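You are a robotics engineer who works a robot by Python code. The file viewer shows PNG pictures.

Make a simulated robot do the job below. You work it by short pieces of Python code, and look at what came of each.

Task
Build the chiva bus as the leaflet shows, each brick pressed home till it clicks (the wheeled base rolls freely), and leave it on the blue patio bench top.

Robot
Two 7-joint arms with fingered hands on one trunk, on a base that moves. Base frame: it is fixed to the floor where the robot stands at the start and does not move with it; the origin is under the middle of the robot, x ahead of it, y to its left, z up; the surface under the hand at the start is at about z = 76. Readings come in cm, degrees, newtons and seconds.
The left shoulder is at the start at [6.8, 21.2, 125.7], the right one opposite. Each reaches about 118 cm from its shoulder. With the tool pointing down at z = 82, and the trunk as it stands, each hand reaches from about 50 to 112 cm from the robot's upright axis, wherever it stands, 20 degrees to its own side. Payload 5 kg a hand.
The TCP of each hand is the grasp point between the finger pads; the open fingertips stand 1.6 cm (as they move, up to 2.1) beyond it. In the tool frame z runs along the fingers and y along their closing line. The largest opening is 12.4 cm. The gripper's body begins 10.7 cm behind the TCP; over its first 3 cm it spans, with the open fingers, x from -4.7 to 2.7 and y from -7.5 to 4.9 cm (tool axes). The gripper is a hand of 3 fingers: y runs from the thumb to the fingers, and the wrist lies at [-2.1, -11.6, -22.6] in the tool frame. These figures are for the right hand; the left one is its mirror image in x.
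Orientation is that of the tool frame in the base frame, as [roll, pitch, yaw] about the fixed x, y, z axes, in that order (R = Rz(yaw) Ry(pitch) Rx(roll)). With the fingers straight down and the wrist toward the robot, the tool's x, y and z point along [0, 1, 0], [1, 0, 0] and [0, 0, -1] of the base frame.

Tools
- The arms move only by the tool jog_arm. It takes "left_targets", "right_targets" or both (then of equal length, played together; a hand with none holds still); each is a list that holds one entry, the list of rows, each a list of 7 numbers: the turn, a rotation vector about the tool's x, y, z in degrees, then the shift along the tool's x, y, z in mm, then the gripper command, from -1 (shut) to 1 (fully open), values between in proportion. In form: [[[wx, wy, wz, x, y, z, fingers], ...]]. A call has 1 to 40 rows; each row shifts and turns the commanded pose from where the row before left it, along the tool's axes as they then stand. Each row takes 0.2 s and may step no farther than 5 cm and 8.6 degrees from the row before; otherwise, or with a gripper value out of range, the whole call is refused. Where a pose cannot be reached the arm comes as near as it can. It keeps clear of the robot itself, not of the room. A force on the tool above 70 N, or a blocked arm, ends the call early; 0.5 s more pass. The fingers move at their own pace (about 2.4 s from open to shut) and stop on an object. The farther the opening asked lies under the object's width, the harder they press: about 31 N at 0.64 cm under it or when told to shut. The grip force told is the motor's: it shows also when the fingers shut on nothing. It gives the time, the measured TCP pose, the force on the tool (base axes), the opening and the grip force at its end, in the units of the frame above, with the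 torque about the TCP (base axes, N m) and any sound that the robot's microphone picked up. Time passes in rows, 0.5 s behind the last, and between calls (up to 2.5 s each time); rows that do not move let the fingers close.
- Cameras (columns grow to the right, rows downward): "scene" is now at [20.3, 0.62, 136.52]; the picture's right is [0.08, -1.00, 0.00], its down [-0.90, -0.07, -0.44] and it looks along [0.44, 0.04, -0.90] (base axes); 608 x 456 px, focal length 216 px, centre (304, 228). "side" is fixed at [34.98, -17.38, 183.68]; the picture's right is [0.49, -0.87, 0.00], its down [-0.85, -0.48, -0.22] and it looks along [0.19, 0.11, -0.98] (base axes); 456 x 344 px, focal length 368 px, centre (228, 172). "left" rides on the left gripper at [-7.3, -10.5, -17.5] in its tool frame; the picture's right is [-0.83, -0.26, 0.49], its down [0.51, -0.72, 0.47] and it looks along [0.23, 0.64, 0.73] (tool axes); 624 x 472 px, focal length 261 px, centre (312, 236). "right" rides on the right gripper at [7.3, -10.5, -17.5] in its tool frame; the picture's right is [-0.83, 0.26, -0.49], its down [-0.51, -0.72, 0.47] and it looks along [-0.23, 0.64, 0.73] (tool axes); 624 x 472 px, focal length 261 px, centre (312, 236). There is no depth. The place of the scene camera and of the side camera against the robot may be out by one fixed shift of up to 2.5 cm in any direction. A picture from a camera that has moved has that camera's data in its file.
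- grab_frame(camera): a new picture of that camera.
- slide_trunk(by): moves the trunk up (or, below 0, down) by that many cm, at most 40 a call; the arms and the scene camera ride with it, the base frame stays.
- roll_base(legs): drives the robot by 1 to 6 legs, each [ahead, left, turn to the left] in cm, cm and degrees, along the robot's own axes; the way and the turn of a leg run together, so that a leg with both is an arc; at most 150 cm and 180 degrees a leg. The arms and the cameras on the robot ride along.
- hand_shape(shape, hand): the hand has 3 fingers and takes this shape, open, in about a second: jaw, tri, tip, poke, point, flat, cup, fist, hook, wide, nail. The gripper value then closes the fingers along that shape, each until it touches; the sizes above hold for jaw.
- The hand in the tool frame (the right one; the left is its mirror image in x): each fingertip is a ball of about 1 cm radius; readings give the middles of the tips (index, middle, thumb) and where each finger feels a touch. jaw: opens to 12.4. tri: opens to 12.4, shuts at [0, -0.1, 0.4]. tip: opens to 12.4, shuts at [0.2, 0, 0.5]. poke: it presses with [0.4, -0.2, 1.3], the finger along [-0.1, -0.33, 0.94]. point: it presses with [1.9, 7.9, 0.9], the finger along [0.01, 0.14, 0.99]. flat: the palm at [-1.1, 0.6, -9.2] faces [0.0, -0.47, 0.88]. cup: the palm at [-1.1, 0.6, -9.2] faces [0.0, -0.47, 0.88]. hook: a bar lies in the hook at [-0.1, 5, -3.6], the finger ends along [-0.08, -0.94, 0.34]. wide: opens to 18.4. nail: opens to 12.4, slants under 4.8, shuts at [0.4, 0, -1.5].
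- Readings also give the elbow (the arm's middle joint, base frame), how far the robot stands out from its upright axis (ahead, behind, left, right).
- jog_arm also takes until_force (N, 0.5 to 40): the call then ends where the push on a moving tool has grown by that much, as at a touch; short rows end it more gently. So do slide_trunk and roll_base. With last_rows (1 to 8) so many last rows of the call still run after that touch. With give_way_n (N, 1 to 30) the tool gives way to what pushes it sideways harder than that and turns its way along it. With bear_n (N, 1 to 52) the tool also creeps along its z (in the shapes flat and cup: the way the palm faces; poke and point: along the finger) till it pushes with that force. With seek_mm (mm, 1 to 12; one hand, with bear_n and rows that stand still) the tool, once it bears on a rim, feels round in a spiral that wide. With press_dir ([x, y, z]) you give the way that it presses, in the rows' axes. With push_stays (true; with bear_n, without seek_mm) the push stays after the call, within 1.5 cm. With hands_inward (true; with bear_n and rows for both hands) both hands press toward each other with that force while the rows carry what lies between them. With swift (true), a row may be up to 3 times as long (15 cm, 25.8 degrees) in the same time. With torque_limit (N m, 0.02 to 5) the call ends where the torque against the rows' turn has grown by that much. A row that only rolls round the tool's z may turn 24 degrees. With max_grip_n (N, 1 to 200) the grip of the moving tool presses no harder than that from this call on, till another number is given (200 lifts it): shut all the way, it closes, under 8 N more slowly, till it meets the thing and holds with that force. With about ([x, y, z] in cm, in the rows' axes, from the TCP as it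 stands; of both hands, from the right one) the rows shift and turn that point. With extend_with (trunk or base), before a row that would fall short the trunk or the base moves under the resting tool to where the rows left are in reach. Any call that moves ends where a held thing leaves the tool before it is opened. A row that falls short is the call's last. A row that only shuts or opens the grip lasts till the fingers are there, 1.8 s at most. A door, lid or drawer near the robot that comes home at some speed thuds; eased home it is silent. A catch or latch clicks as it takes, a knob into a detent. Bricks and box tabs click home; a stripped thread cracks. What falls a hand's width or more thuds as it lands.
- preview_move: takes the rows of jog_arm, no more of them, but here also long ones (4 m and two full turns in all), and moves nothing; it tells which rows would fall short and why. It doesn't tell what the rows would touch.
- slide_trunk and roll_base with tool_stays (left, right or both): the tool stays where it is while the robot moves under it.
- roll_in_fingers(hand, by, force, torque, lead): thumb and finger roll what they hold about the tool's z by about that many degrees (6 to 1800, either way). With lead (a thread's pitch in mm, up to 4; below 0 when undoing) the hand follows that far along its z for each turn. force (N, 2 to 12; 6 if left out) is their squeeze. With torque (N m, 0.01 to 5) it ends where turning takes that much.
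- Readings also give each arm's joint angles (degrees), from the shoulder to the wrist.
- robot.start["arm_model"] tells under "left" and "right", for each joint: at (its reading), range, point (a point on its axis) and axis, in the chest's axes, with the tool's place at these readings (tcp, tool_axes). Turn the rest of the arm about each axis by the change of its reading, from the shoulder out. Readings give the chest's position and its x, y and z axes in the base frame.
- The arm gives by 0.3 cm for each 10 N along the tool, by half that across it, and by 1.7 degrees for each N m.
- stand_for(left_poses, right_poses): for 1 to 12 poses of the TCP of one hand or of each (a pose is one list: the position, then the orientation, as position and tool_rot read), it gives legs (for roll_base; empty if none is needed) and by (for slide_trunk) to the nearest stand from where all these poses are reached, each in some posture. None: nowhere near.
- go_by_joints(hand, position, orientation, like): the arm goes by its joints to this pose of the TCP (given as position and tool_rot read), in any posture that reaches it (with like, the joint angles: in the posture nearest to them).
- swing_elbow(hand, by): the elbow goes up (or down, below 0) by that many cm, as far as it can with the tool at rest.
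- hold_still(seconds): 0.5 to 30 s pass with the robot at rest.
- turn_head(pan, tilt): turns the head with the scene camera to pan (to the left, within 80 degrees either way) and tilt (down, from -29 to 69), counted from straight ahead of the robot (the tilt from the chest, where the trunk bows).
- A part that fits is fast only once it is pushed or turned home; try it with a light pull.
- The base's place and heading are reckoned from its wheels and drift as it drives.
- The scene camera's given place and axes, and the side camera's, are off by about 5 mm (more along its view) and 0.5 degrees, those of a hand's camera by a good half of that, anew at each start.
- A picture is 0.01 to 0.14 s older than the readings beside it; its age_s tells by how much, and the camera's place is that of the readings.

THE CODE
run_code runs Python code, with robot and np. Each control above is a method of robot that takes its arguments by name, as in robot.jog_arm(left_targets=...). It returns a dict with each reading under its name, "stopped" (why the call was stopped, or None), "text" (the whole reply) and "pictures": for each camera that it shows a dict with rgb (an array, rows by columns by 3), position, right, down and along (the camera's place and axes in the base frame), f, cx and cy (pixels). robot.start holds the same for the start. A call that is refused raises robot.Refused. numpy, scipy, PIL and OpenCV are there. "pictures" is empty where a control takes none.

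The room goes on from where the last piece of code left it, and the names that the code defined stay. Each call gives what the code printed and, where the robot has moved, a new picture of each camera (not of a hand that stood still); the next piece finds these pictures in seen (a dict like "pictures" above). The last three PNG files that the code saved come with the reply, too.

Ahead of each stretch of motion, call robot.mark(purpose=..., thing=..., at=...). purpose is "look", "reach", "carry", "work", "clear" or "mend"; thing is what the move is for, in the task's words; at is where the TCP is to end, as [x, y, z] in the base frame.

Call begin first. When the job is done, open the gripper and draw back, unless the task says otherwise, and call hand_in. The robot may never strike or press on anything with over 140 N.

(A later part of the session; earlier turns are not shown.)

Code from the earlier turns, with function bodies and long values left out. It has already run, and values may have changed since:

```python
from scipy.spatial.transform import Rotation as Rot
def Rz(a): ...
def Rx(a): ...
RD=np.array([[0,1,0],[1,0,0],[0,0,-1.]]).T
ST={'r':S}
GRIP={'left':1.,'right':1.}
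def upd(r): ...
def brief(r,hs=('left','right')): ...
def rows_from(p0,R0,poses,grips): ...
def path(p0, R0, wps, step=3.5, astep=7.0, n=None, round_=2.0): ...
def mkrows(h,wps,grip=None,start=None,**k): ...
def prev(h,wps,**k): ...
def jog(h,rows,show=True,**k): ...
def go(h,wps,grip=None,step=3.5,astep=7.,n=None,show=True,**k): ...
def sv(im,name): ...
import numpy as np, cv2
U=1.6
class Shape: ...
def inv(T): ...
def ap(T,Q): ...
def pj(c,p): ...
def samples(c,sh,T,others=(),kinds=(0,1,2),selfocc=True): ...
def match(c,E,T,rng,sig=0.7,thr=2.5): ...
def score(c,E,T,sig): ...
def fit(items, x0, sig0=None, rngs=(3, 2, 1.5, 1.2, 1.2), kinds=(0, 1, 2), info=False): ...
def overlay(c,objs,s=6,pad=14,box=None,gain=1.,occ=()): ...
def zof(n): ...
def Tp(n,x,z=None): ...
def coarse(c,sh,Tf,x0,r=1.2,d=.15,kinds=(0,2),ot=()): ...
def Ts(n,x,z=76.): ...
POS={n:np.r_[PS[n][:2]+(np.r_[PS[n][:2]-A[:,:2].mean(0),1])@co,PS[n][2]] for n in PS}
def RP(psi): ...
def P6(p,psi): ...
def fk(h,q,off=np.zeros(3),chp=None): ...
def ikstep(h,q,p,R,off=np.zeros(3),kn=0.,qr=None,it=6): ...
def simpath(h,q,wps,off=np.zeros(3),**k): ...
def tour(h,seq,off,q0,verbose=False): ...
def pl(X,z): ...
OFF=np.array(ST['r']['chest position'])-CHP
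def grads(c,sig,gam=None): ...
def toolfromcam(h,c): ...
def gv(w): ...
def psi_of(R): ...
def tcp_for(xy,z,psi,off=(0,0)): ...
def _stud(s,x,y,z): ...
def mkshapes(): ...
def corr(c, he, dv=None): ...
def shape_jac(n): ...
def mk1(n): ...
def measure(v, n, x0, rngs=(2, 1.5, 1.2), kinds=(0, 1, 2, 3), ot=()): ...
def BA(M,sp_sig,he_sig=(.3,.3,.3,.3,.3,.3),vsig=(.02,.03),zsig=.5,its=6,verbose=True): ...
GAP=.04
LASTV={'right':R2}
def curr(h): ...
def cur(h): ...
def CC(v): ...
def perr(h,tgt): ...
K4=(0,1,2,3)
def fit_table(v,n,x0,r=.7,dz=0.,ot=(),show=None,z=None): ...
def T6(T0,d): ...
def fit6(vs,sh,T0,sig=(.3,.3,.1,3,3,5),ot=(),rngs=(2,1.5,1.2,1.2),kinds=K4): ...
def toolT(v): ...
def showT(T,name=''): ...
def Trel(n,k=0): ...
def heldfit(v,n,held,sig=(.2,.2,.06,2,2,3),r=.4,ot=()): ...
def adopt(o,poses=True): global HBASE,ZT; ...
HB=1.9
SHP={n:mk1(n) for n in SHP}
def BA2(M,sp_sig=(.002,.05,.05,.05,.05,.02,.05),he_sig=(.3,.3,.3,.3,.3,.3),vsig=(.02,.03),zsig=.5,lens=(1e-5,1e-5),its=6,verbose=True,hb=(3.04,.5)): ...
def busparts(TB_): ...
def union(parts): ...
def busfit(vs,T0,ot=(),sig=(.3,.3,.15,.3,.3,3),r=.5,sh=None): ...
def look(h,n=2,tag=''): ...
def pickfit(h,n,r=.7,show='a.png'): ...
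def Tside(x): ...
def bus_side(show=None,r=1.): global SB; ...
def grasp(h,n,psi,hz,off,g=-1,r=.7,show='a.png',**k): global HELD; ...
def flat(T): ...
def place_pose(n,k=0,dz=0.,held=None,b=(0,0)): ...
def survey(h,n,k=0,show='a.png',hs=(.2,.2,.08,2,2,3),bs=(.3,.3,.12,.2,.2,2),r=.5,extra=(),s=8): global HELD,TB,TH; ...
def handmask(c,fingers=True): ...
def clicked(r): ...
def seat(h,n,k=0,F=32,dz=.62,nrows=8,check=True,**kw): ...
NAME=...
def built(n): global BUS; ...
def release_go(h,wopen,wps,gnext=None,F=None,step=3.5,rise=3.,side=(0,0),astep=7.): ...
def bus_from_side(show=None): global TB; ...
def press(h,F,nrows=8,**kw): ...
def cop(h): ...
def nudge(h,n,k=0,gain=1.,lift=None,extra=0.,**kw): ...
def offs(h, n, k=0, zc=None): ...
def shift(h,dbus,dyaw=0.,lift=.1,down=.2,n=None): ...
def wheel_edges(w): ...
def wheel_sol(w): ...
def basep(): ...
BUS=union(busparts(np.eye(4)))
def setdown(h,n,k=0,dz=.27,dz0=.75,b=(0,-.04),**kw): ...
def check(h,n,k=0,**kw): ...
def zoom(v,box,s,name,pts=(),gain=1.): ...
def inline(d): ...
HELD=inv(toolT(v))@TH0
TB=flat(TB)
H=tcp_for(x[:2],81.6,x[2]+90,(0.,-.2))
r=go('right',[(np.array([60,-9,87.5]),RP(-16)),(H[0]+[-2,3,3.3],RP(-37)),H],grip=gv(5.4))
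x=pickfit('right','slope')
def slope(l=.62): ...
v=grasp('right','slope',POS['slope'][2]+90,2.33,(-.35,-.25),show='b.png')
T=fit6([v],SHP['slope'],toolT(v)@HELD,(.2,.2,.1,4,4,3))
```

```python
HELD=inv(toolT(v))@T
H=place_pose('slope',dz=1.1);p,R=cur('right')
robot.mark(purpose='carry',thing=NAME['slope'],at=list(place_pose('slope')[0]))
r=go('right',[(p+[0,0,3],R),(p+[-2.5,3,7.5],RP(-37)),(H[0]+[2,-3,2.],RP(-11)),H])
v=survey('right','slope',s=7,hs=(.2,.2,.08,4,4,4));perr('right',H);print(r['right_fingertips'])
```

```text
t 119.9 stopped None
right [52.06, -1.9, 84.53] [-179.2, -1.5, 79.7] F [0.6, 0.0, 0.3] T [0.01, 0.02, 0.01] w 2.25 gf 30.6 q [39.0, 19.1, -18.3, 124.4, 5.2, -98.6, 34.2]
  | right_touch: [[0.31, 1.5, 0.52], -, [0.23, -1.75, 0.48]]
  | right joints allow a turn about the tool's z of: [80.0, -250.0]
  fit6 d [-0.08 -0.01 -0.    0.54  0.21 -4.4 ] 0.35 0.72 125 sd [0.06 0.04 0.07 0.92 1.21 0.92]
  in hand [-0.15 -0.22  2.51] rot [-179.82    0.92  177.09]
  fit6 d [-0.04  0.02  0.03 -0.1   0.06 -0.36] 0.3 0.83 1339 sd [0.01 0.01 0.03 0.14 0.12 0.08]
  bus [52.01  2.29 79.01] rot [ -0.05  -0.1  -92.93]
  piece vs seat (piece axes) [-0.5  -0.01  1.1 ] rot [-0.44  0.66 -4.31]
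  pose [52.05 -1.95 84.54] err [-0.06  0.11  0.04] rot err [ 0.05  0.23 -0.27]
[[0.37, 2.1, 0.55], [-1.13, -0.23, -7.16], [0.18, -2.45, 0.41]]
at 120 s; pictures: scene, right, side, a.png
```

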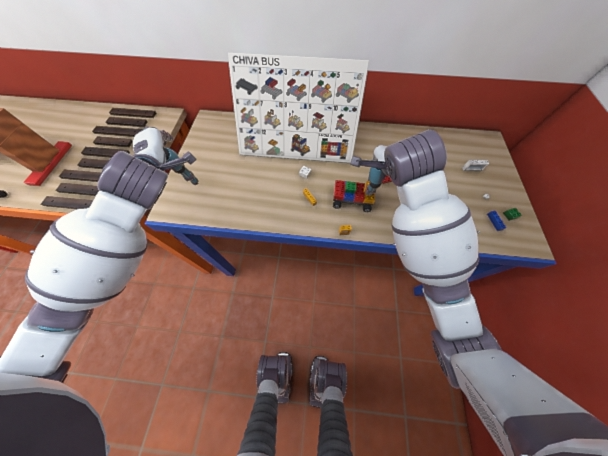

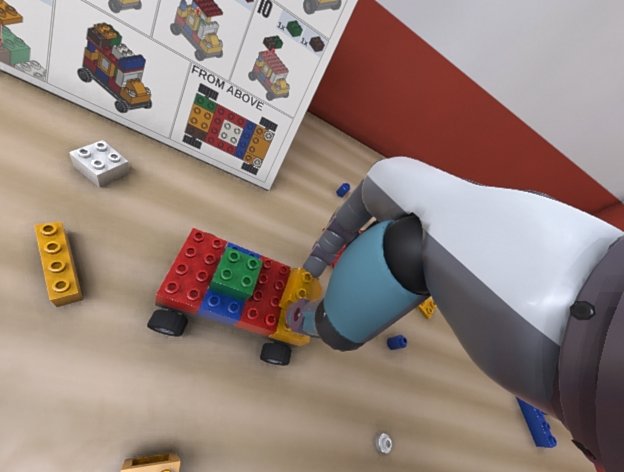

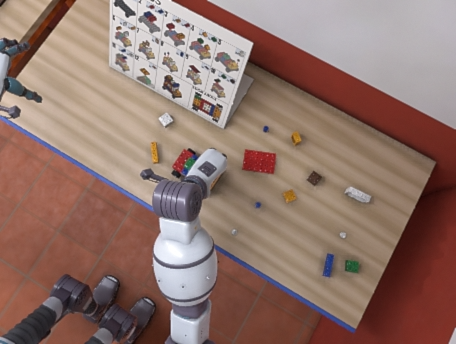

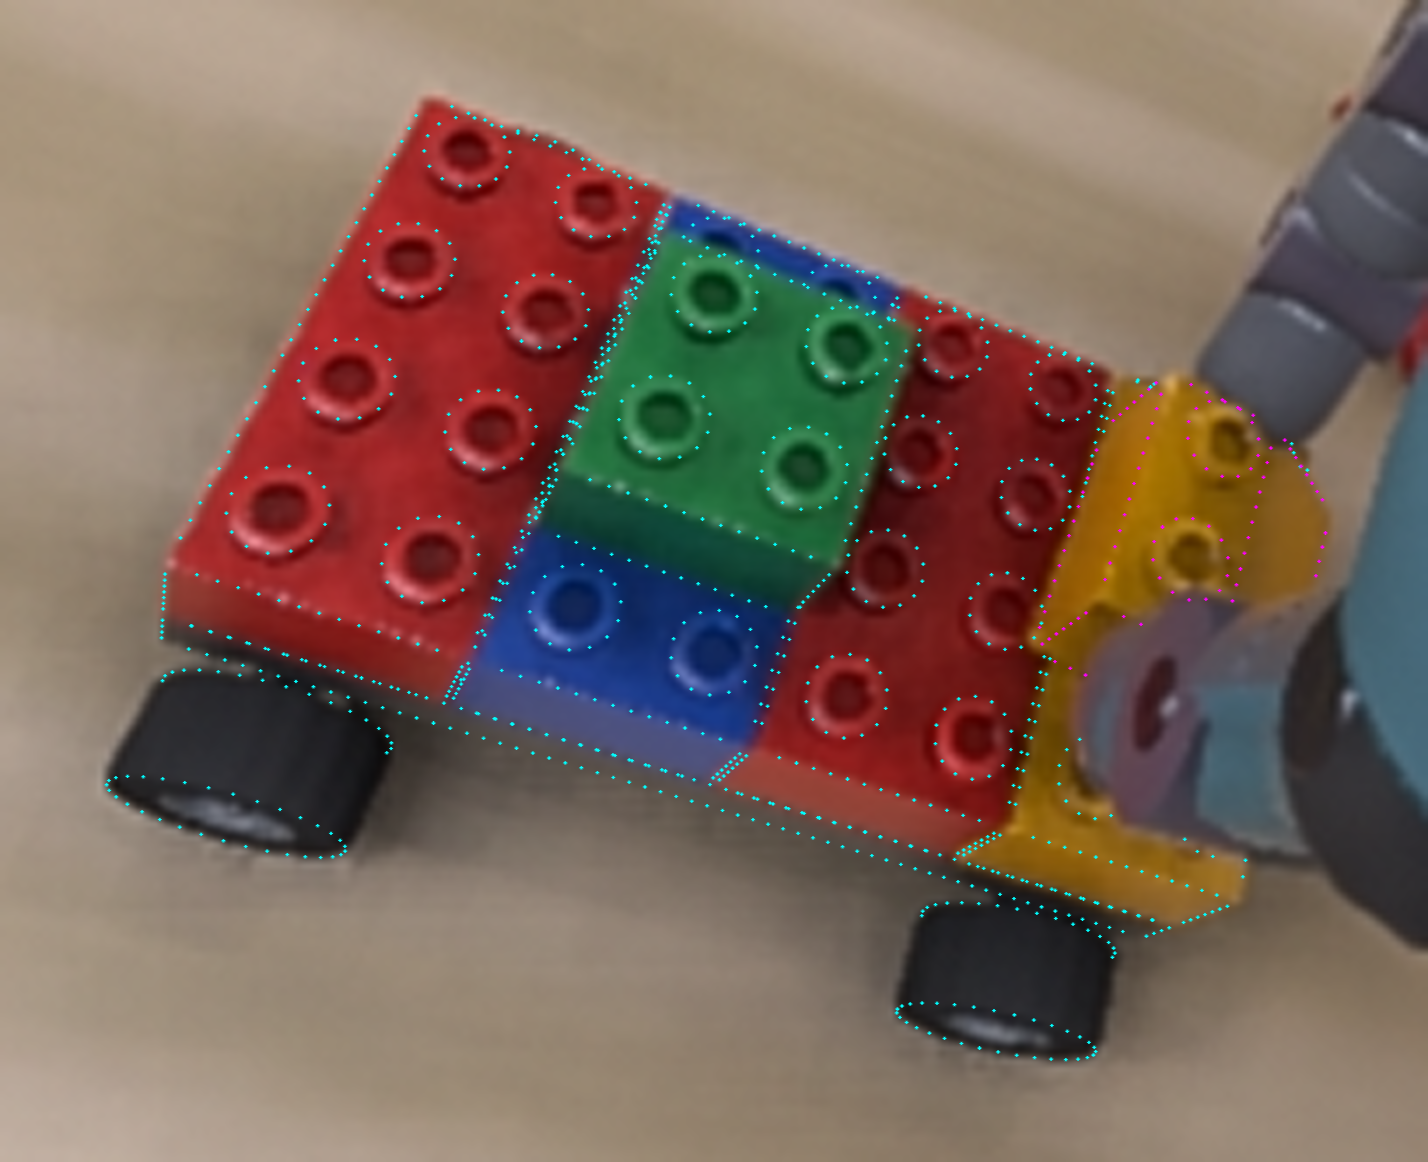

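```python
def refit(h,n,k=0,hs=(.2,.2,.05,4,4,4),times=2,name='b.png',s=14):
    global HELD,TH
    v=LASTV[h]
    for i in range(times): TH=heldfit(v,n,HELD,sig=hs,r=.16);HELD=inv(toolT(v))@TH
    showT(HELD,'in hand');showT(inv(TB@Trel(n,k))@TH,'vs seat')
    m=v['mask'];v['mask']=handmask(v,False);a=overlay(CC(v),[(SHP[n],TH)],s,pad=10);v['mask']=m
    q=pj(CC(v),ap(TH,SHP[n].E[:,:3]));box=(int(q[:,0].min()-10),int(q[:,1].min()-10),int(q[:,0].max()+10),int(q[:,1].max()+10))
    m=v['mask'];v['mask']=handmask(v,False);a=overlay(CC(v),[(SHP[n],TH)],s,box=box);v['mask']=m
    sv(np.hstack([a,zoom(v,box,s,None)]),name)
refit('right','slope')
```

```text
fit6 d [-0.01  0.01  0.    0.6  -0.35 -1.42] 0.31 0.81 125 sd [0.05 0.04 0.05 0.88 1.17 1.01]
  fit6 d [ 0.    0.03  0.    0.53 -0.54 -1.25] 0.29 0.78 125 sd [0.05 0.04 0.05 0.81 1.14 1.03]
  in hand [-0.12 -0.24  2.51] rot [-179.04   -0.36  179.73]
  vs seat [-0.53 -0.02  1.1 ] rot [ 0.27  1.92 -6.97]
at 120 s; pictures: b.png
```

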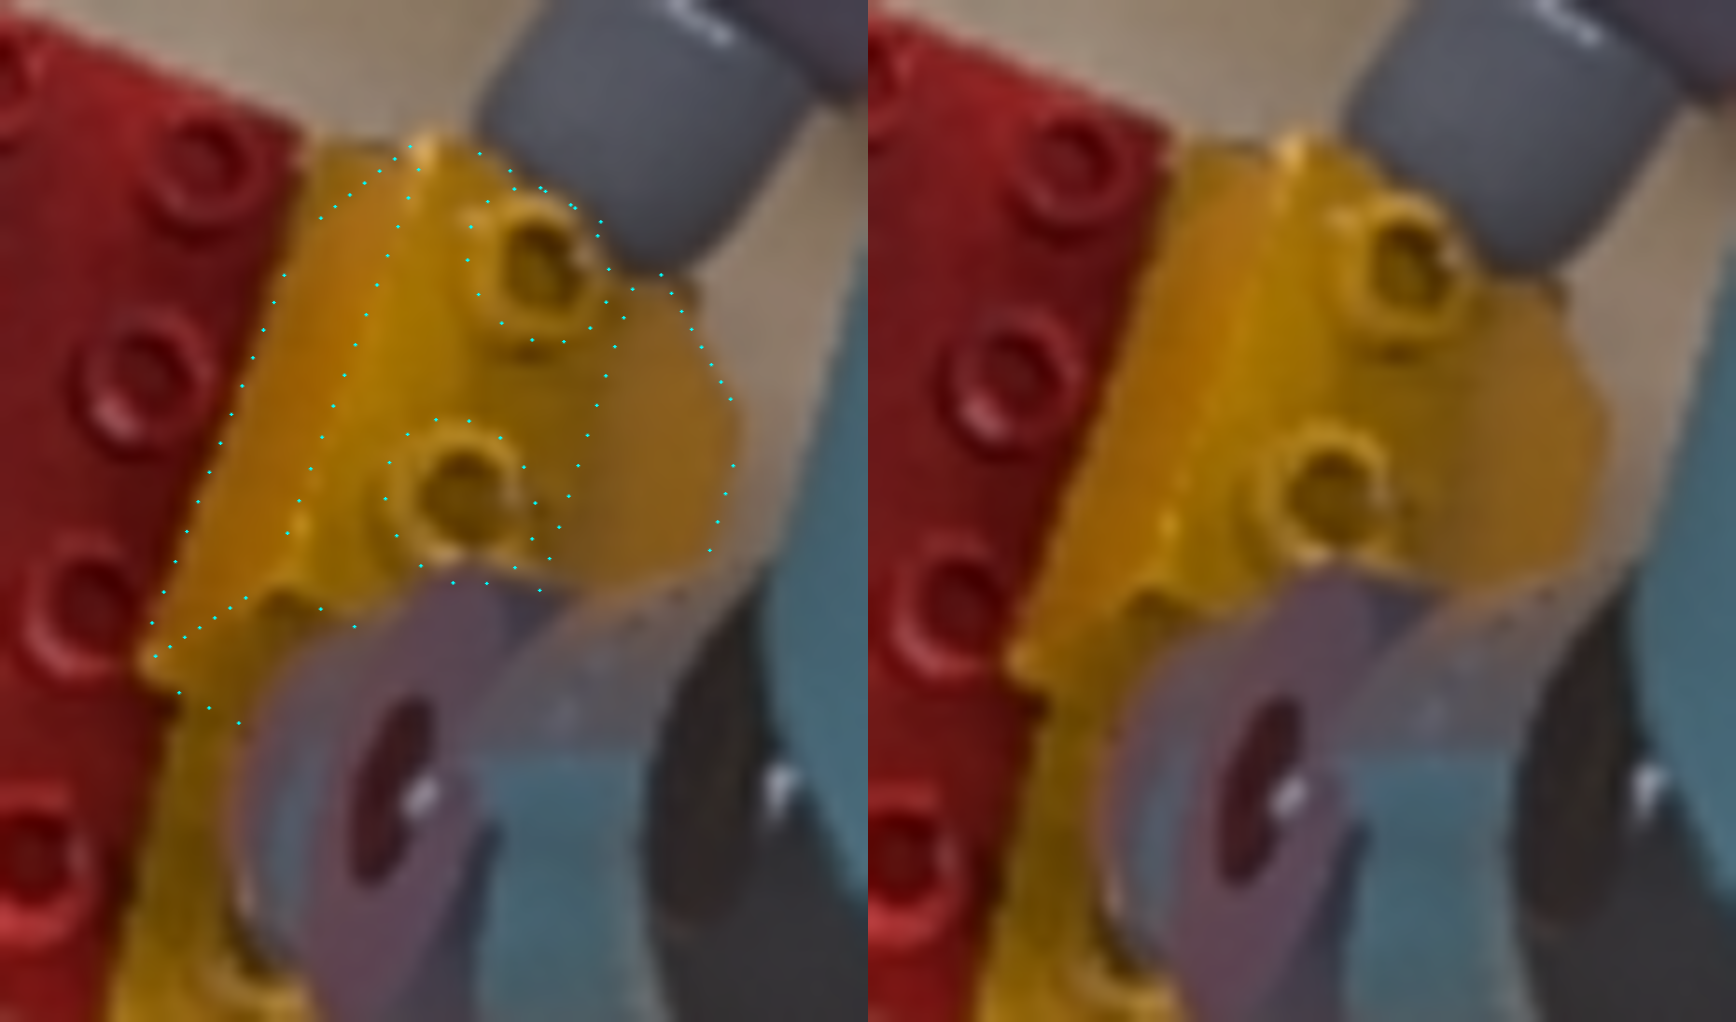

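```python
def heldfit(v,n,held,sig=(.2,.2,.06,2,2,3),r=.4,ot=(),yaws=(-6,-4,-2,0,2,4,6),quiet=False):
    m=v['mask'];v['mask']=handmask(v,False);c=CC(v);T0=toolT(v)@held;sh=SHP[n]
    E=samples(c,sh,T0,ot,K4);best=(-1,None)
    for a in (yaws if not sh.cyl else (0,)):
        for dx in np.arange(-r,r+.01,.08):
            for dy in np.arange(-r,r+.01,.08):
                d=np.r_[dx,dy,0,0,0,a];s=score(c,E,T6(T0,d),1.0)
                if s>best[0]: best=(s,d)
    d0=best[1];T1=T6(T0,d0)
    d,st=fit(lambda d:[(c,sh,T6(T1,d),ot)],np.zeros(6),sig,rngs=(2,2,1.5,1.5,1.5,1.2,1.2,1.2),kinds=K4)
    print('  held d',d0+d,st['rms'],st['inl'],st['n']);v['mask']=m
    return T6(T1,d)
refit('right','slope',times=2)
A=place_pose('slope',dz=.72);robot.mark(purpose='work',thing=NAME['slope'],at=list(place_pose('slope')[0]))
r=go('right',[A],n=3);print(r['right_fingertips'])
d,yw=check('right','slope',show=None,hs=(.2,.2,.05,4,4,4));refit('right','slope',times=1)
```

```text
held d [ 0.01  0.01  0.    0.18 -0.37 -0.61] 0.27 0.77 126
  held d [ 0.    0.    0.   -0.   -0.08 -0.03] 0.27 0.77 126
  in hand [-0.11 -0.23  2.5 ] rot [-178.61   -0.62 -179.64]
  vs seat [-0.54 -0.02  1.1 ] rot [ 0.68  2.17 -7.6 ]
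t 120.7 stopped None
right [52.25, -2.48, 84.28] [-178.6, 0.8, 87.4] F [0.4, -0.4, 0.0] T [0.01, 0.01, 0.01] w 2.25 gf 31.0 q [39.6, 21.5, -18.6, 123.6, 10.1, -96.5, 28.4]
  | right_touch: [[0.35, 1.52, 0.44], -, [0.28, -1.75, 0.47]]
  | right joints allow a turn about the tool's z of: [90.0, -240.0]
[[0.37, 2.1, 0.55], [-1.13, -0.23, -7.16], [0.18, -2.45, 0.41]]
  held d [ 0.01 -0.   -0.    0.06 -0.09 -0.26] 0.27 0.75 126
  in hand [-0.11 -0.22  2.51] rot [-178.53   -0.7  -179.38]
  fit6 d [-0.07 -0.04  0.11 -0.09 -0.02  0.13] 0.31 0.85 1316 sd [0.01 0.01 0.02 0.14 0.13 0.08]
  bus [52.09  2.17 79.12] rot [  0.03  -0.09 -92.79]
  piece vs seat (piece axes) [-0.01  0.11  0.66] rot [ 0.09  0.01 -0.29]
  offset [-0.01  0.11  0.66] yaw -0.29
  held d [ 0.   -0.02 -0.   -0.41  0.43  1.15] 0.29 0.74 125
  in hand [-0.14 -0.22  2.51] rot [-178.92   -0.24  179.48]
  vs seat [0.01 0.11 0.65] rot [-0.32 -0.42  0.86]
at 121 s; pictures: scene, right, side, b.png
```

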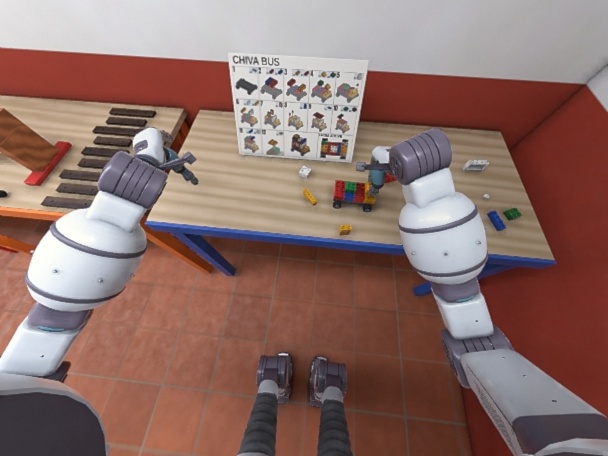

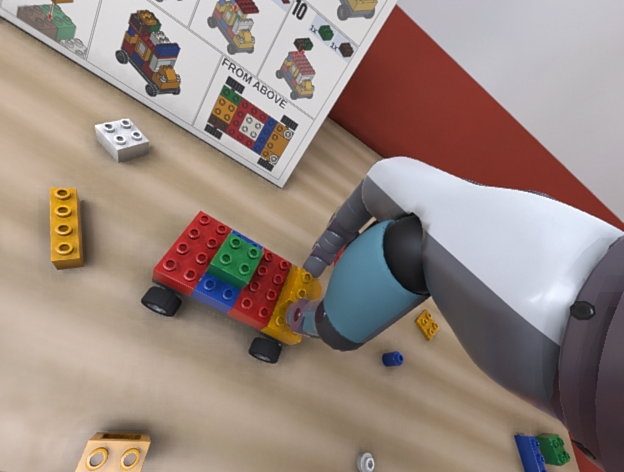

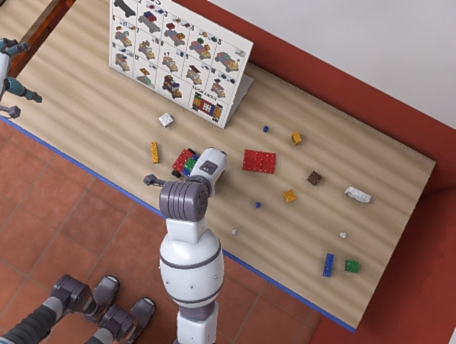

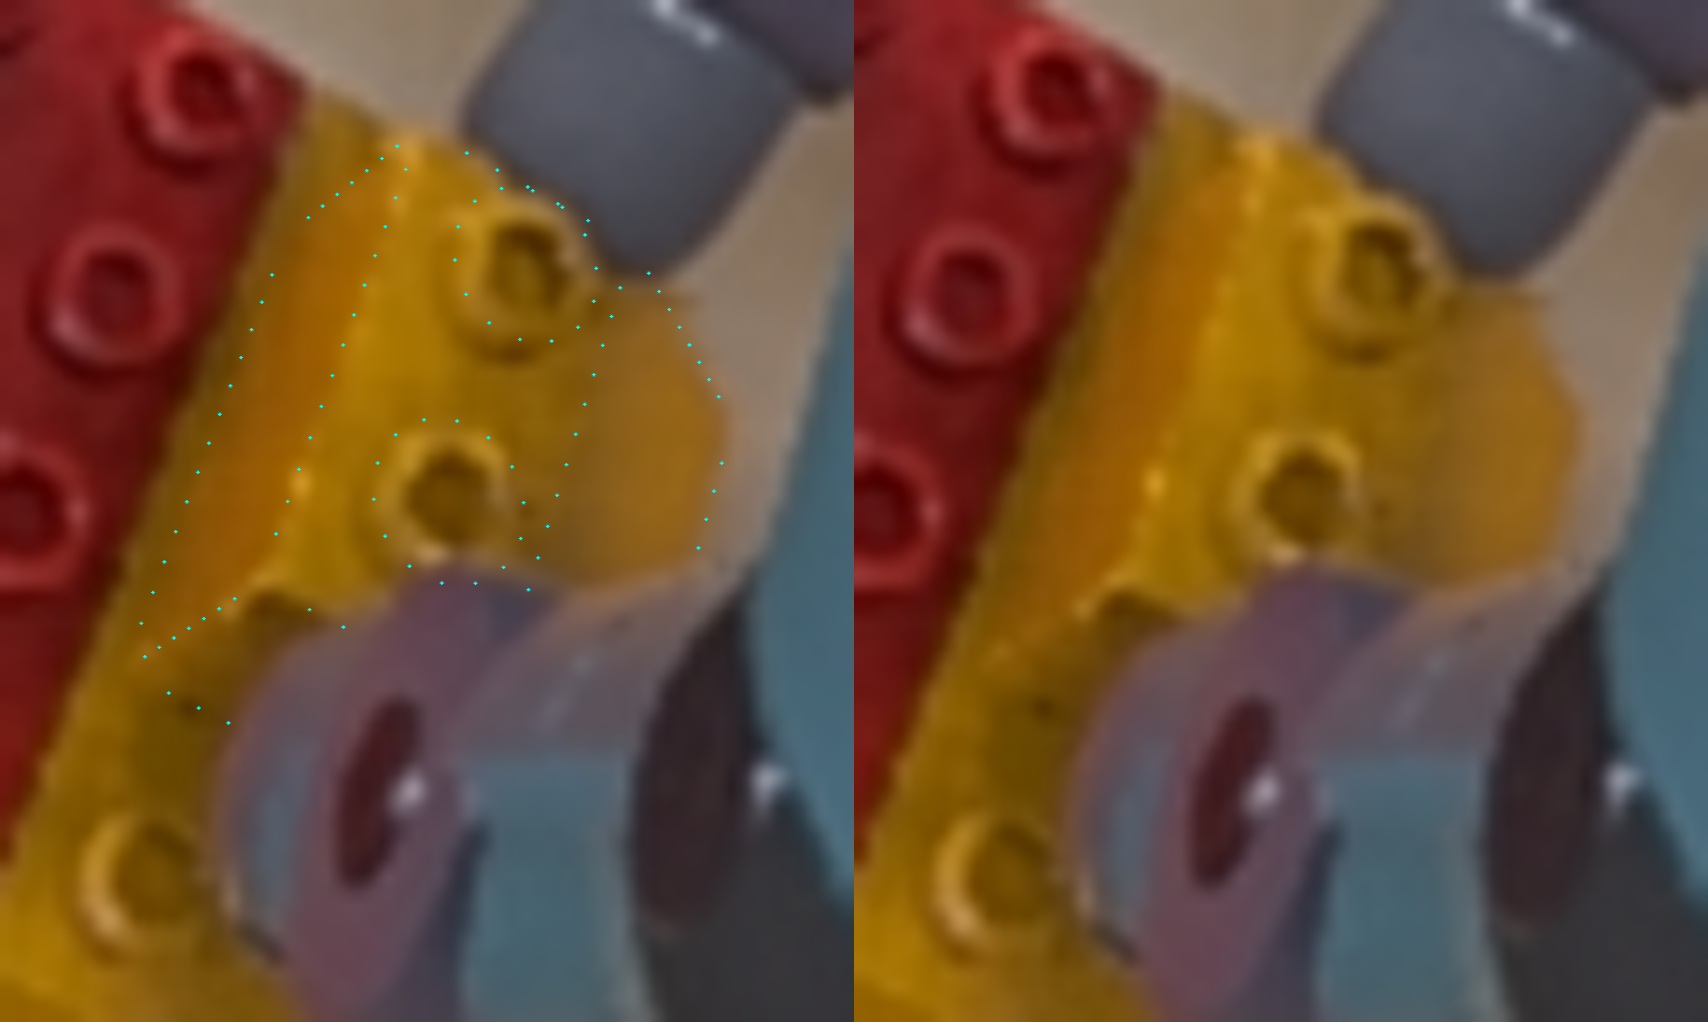

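```python
def land(h,dx,dy,down,dyaw=0.):
    p,R=cur(h);B=flat(TB)[:3,:3];R2_=Rz(dyaw)@R;e=B@[dx,dy,0]+(R@HELD[:3,3]-R2_@HELD[:3,3])*[1,1,0]
    ps=[(p+e-[0,0,down*.15],R2_),(p+e-[0,0,down*.6],R2_),(p+e-[0,0,down],R2_)]
    return jog(h,rows_from(p,R,ps,[GRIP[h]]*3))
r=land('right',0,-.12,.42)
d,yw=check('right','slope',show=None,hs=(.2,.2,.05,4,4,4));refit('right','slope',times=1)
if inline(d) and abs(yw)<2.5:
    ok=press('right',24);cop('right');v=survey('right','slope',hs=(.2,.2,.15,4,4,4),r=.25,s=7)
```

```text
t 121.4 stopped None
right [52.16, -2.46, 83.8] [-178.6, 0.5, 87.3] F [1.0, -0.7, 2.2] T [-0.02, -0.02, 0.01] w 2.25 gf 30.7 q [39.3, 21.5, -18.5, 123.5, 10.0, -96.2, 28.5]
  | right_touch: [[0.25, 1.51, 0.52], -, [0.3, -1.64, 0.5]]
  | right joints allow a turn about the tool's z of: [90.0, -240.0]
  held d [ 0.   -0.01  0.   -0.59 -0.19 -0.57] 0.3 0.7 122
  in hand [-0.15 -0.22  2.51] rot [-178.71    0.32 -179.94]
  fit6 d [ 0.09 -0.05 -0.12 -0.06 -0.01  0.2 ] 0.3 0.87 1312 sd [0.01 0.01 0.02 0.14 0.12 0.08]
  bus [52.08  2.18 78.99] rot [  0.01  -0.06 -92.59]
  piece vs seat (piece axes) [ 0.01 -0.01  0.39] rot [-0.1  -0.84 -0.01]
  contact at (piece axes) [-0.05  0.05] F [ 1.  -0.7  2.2]
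  offset [ 0.   -0.02  0.4 ] yaw -0.01
  held d [-0.   -0.    0.   -0.07  0.02 -0.07] 0.3 0.7 122
  in hand [-0.15 -0.22  2.5 ] rot [-178.73    0.39 -179.87]
  vs seat [ 0.01 -0.01  0.39] rot [-0.11 -0.91 -0.08]
t 123.2 stopped None
right [52.06, -2.4, 83.3] [-179.1, 0.2, 87.1] F [-0.5, -0.3, 25.4] T [0.05, 0.01, -0.09] w 2.3 gf 31.2 q [38.6, 21.4, -18.5, 123.2, 9.5, -94.9, 28.7]
  | right_touch: [[0.38, 1.51, 0.5], -, [0.2, -1.68, 0.42]]
  | right joints allow a turn about the tool's z of: [90.0, -240.0]
  | heard: click
CLICK
  contact at (piece axes) [-0.46  0.2 ] F [-0.5 -0.3 25.4]
  held d [ 0.05 -0.12  0.03 -0.48  0.47  0.88] 0.3 0.77 124
  in hand [-0.27 -0.16  2.48] rot [-179.17    0.9   179.25]
  fit6 d [-0.05  0.02  0.01 -0.07  0.07 -0.09] 0.3 0.86 1296 sd [0.01 0.01 0.02 0.13 0.12 0.08]
  bus [52.03  2.2  79.  ] rot [ -0.06  -0.07 -92.68]
  piece vs seat (piece axes) [ 0.07  0.06 -0.08] rot [ 0.05 -1.13  0.69]
at 123 s; pictures: scene, right, side, b.png, a.png
```

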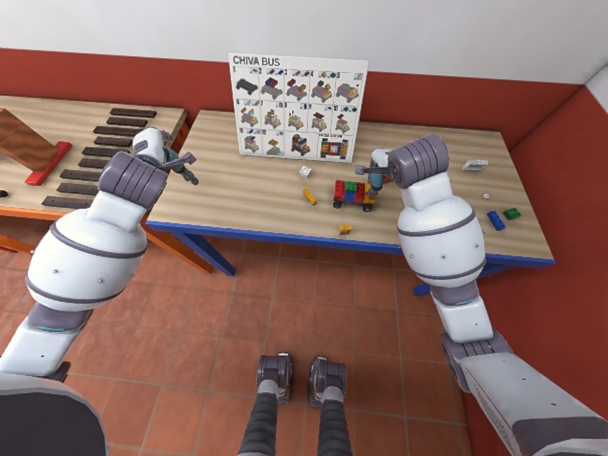

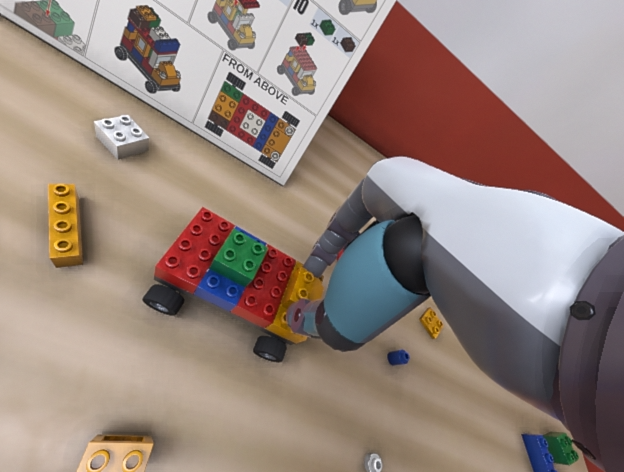

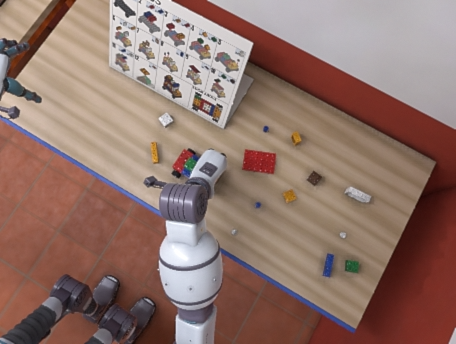

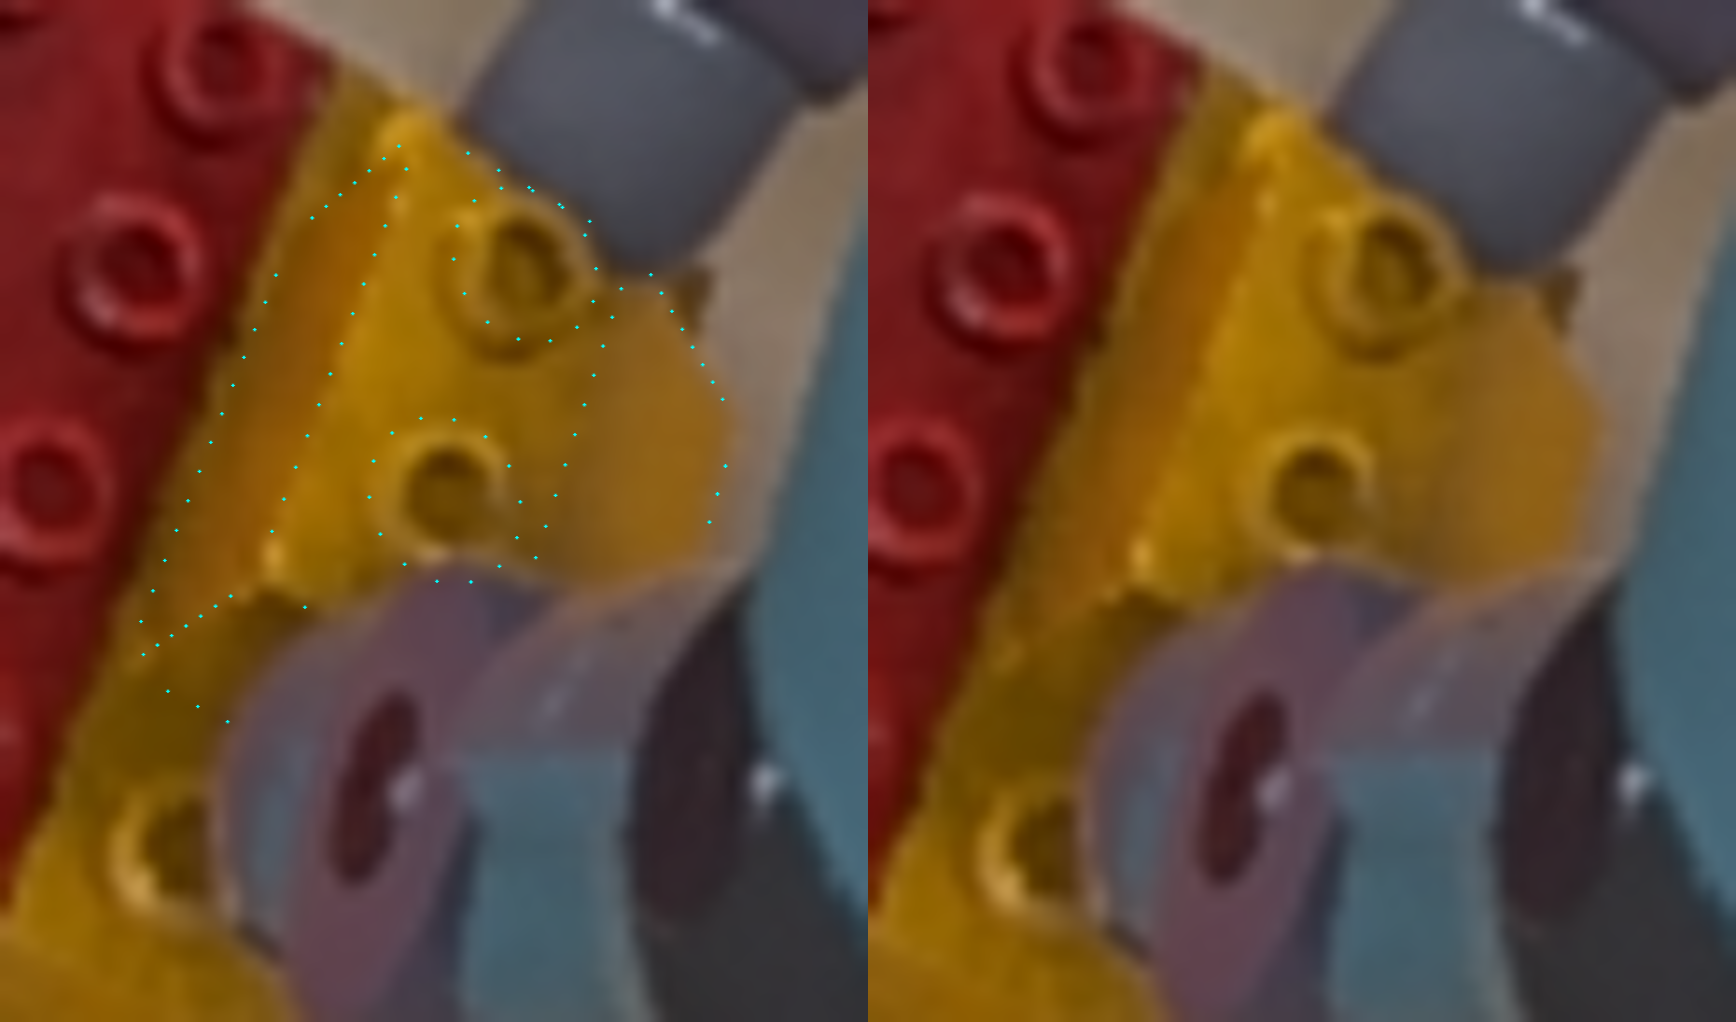

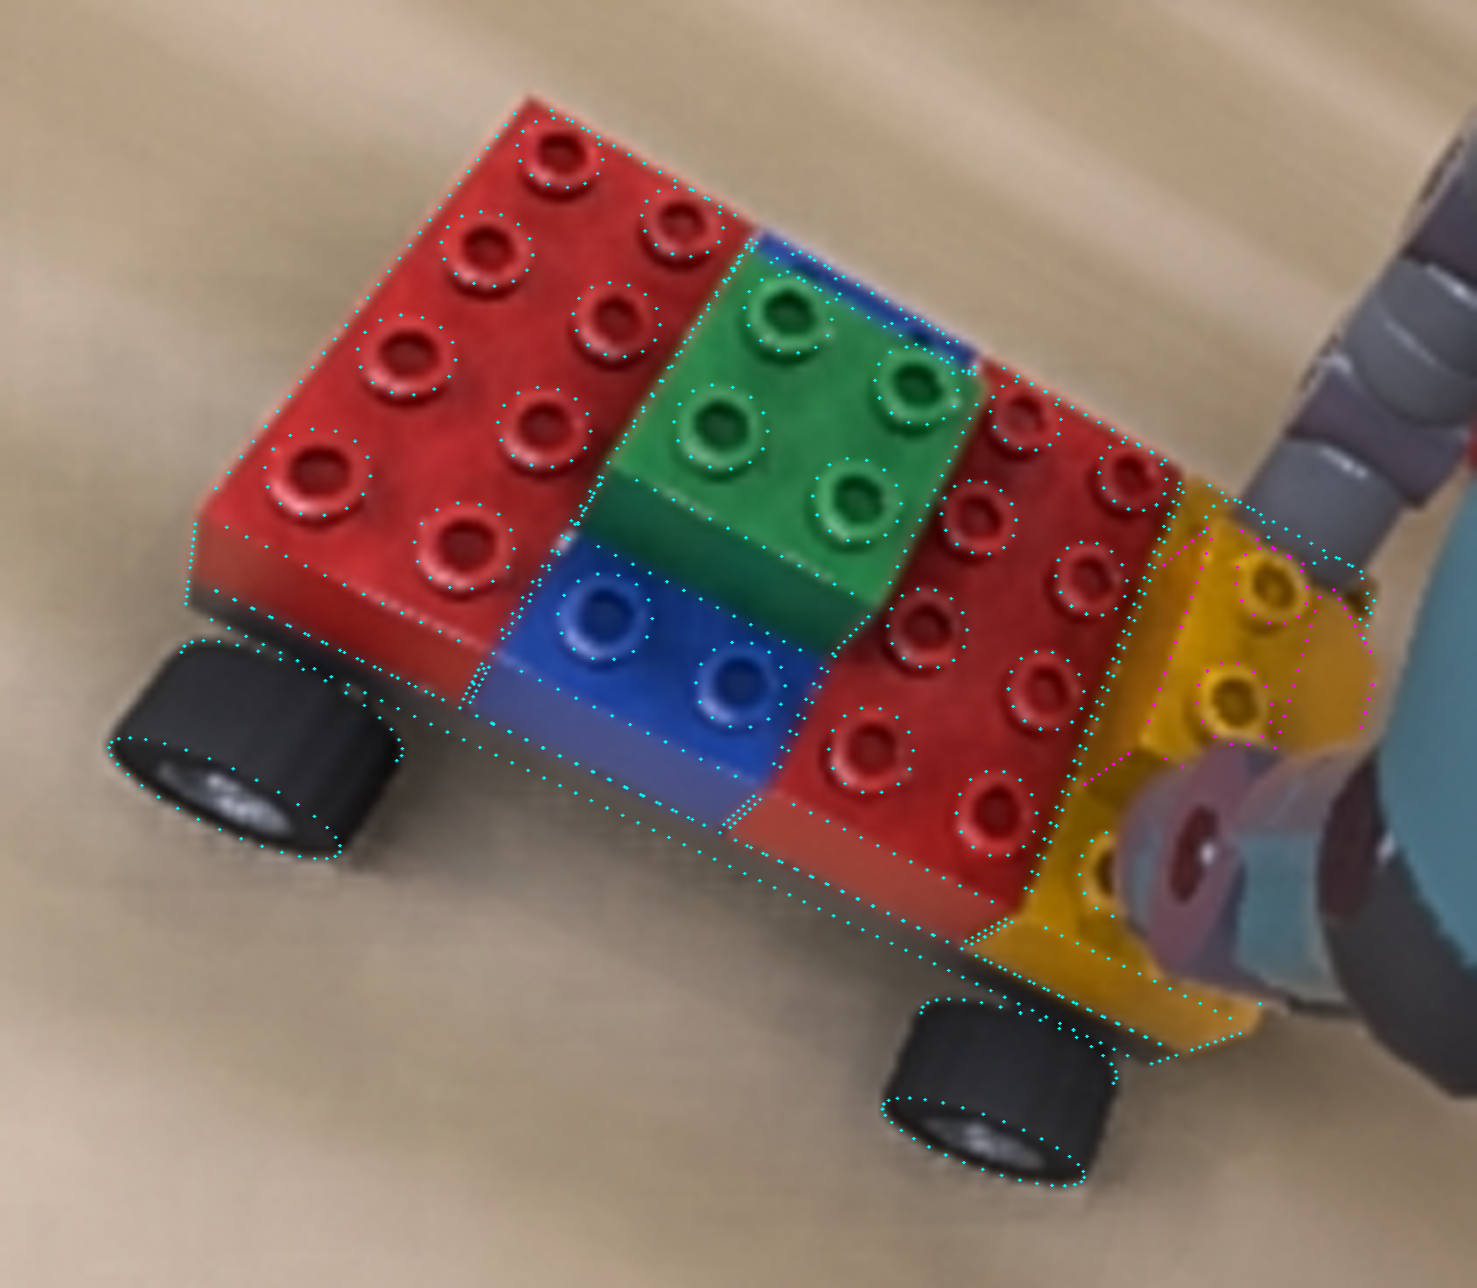

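```python
built('slope');TB=flat(TB)
def hold_pose(h,X,z,tilt,yawk=0.):
    yaw=Rot.from_matrix(TB[:3,:3]).as_euler('xyz',degrees=True)[2]+90
    R=Rz(yaw)@Rx(tilt)@RP(yawk);c=ap(TB,[(X-4)*U,0,z])+[.17,0,.35]
    return c-R@[0,-.1,.42],R
HL=hold_pose('left',1.0,1.15,-30);HLh=(HL[0]+[0,1.2,3.2],HL[1]);print(HL[0])
WL=[(np.array([52,25,89.]),Rz(5)@Rx(-25)@RD),HLh]
r_=prev('left',WL+[HL],grip=gv(8.4))
o=simpath('left',ST['r']['left_joint angles'],WL+[HL],OFF);print(o[-1][0].round(0),o[-1][2][3:6])
x=POS['wr1'];Hw=tcp_for(x[:2],80.8,92,(0,-.15))
WR=[(np.array([52,-2.4,86.5]),RP(-2)),(np.array([45,-12,85.5]),RP(60)),Hw,(Hw[0]-[0,0,3],Hw[1]),(np.array([47,-8,85.]),RP(100)),(np.array([49.4,-3.3,83]),RP(104))]
r_=prev('right',WR)
o=simpath('right',ST['r']['right_joint angles'],WR,OFF);print(o[-1][0].round(0),o[-1][2][3:6],min(x[2][3][1] for x in o))
```

```text
[52.53  7.2  80.86]
every row is in reach
left fingertips at the last pose, as now bent (base frame): [[59.7, 5.8, 80.9], [59.9, 7.9, 79.5], [45.5, 7.3, 80.6]]
[ 43.  18. -35. 115.  21. -71.  51.] [[11.14 48.21 82.35]
 [22.36 39.57 85.83]
 [41.57 20.84 99.33]]
every row is in reach
right fingertips at the last pose, as now bent (base frame): [[48.5, -1.4, 81.4], [50.6, -3.3, 89.0], [49.7, -5.8, 81.5]]
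[ 54.  35. -25. 103.  81. -98. -65.] [[ 16.55 -32.82  91.85]
 [ 30.03 -27.98  94.63]
 [ 54.27 -14.02 105.56]] -41.455972576487696
at 123 s; pictures: scene, side
```

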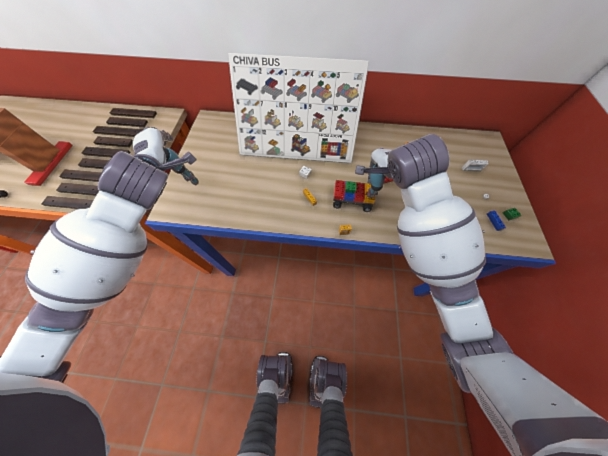

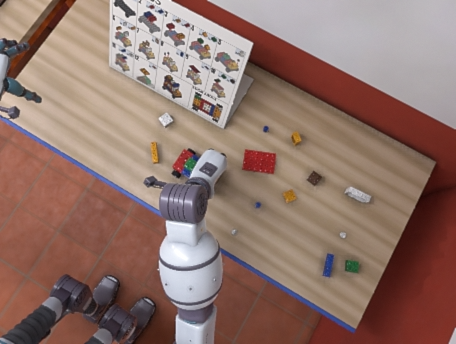

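```python
def both(rl,rr,**k):
    n=max(len(rl),len(rr));pad=lambda R_,h:R_+[[0,0,0,0,0,0,R_[-1][6] if R_ else GRIP[h]]]*(n-len(R_))
    rl,rr=pad(rl,'left'),pad(rr,'right')
    r=upd(robot.jog_arm(left_targets=[rl],right_targets=[rr],**k));GRIP['left']=rl[-1][6];GRIP['right']=rr[-1][6];brief(r);return r
def release_rows(h,wopen,wps,gnext=None,F=None,step=3.5,rise=3.,side=(0,0),astep=7.,nopen=1,rdir=None):
    F=max(0,ST['r'][h+'_force'][2]) if F is None else F
    p,R=cur(h);p=p+[0,0,.002*F];g0=GRIP[h];g=gv(wopen);rows=[]
    if F>2: rows+=[[0,0,0,*[float(a) for a in R.T@[0,0,.5*F]],g0]]
    rows+=[[0,0,0,0,0,0,g]]*nopen
    ps=path(p,R,[(p+[side[0],side[1],rise],R)]+wps,step=step,astep=astep)
    gn=g if gnext is None else gnext
    gs=[g if (q[0][2]<p[2]+rise-.5 and i<4) else gn for i,q in enumerate(ps)]
    return rows+rows_from(p,R,ps,gs)
robot.mark(purpose='reach',thing='wheeled base',at=list(HL[0]))
r=upd(robot.hand_shape(shape='tip',hand='left'));GRIP['left']=1.
rr=release_rows('right',5.0,[(np.array([45.5,-12,85.5]),RP(62)),Hw],gnext=gv(3.4),nopen=4)
rl=mkrows('left',WL,grip=gv(8.4),n=len(rr))
print(len(rr),len(rl))
robot.mark(purpose='reach',thing=NAME['wr1'],at=list(Hw[0]-[0,0,2.8]))
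r=both(rl,rr);print(r['right_fingertips'],r['left_fingertips'])
x=pickfit('right','wr1');perr('right',Hw)
vl=look('left');TBL=busfit([vl],TB,sig=(.5,.5,.5,.5,.5,2),r=.8);showT(TBL,'bus by left cam');sv(overlay(CC(vl),[(BUS,TBL)],7),'b.png')
```

```text
21 21
t 129.1 stopped None
left [52.68, 8.35, 83.99] [180.0, 29.8, 87.2] F [1.5, -0.1, -1.0] T [-0.02, 0.03, 0.02] w 8.57 gf 0.0 q [44.0, 18.3, -33.6, 117.4, 22.8, -74.4, 51.4]
right [42.47, -16.08, 81.05] [-179.9, -0.7, -177.7] F [-0.6, -0.4, 0.5] T [0.0, -0.02, 0.01] w 3.31 gf 0.1 q [35.7, 46.8, -10.1, 110.0, 84.6, -91.7, -64.4]
  | left joints allow a turn about the tool's z of: [230.0, -60.0]
  | right joints allow a turn about the tool's z of: [210.0, -140.0]
[[0.03, 2.59, 0.57], [-1.29, -0.35, -5.69], [0.02, -2.81, 0.31]] [[0.04, 5.26, 0.5], [1.28, -0.36, -5.67], [0.07, -5.27, 0.37]]
  wr1 [ 42.42 -15.9  -67.52] 0.27 0.76 70
  pose [ 42.37 -16.04  81.05] err [ 0.16 -0.12  0.25] rot err [-0.22  0.6   0.49]
  fit6 d [-0.08  0.07  0.23 -0.21 -0.02 -0.17] 0.29 0.79 1555 sd [0.01 0.01 0.03 0.16 0.15 0.09]
  bus by left cam [51.95  2.02 79.23] rot [  0.03  -0.21 -92.85]
at 129 s; pictures: scene, right, left, side, a.png, b.png
```

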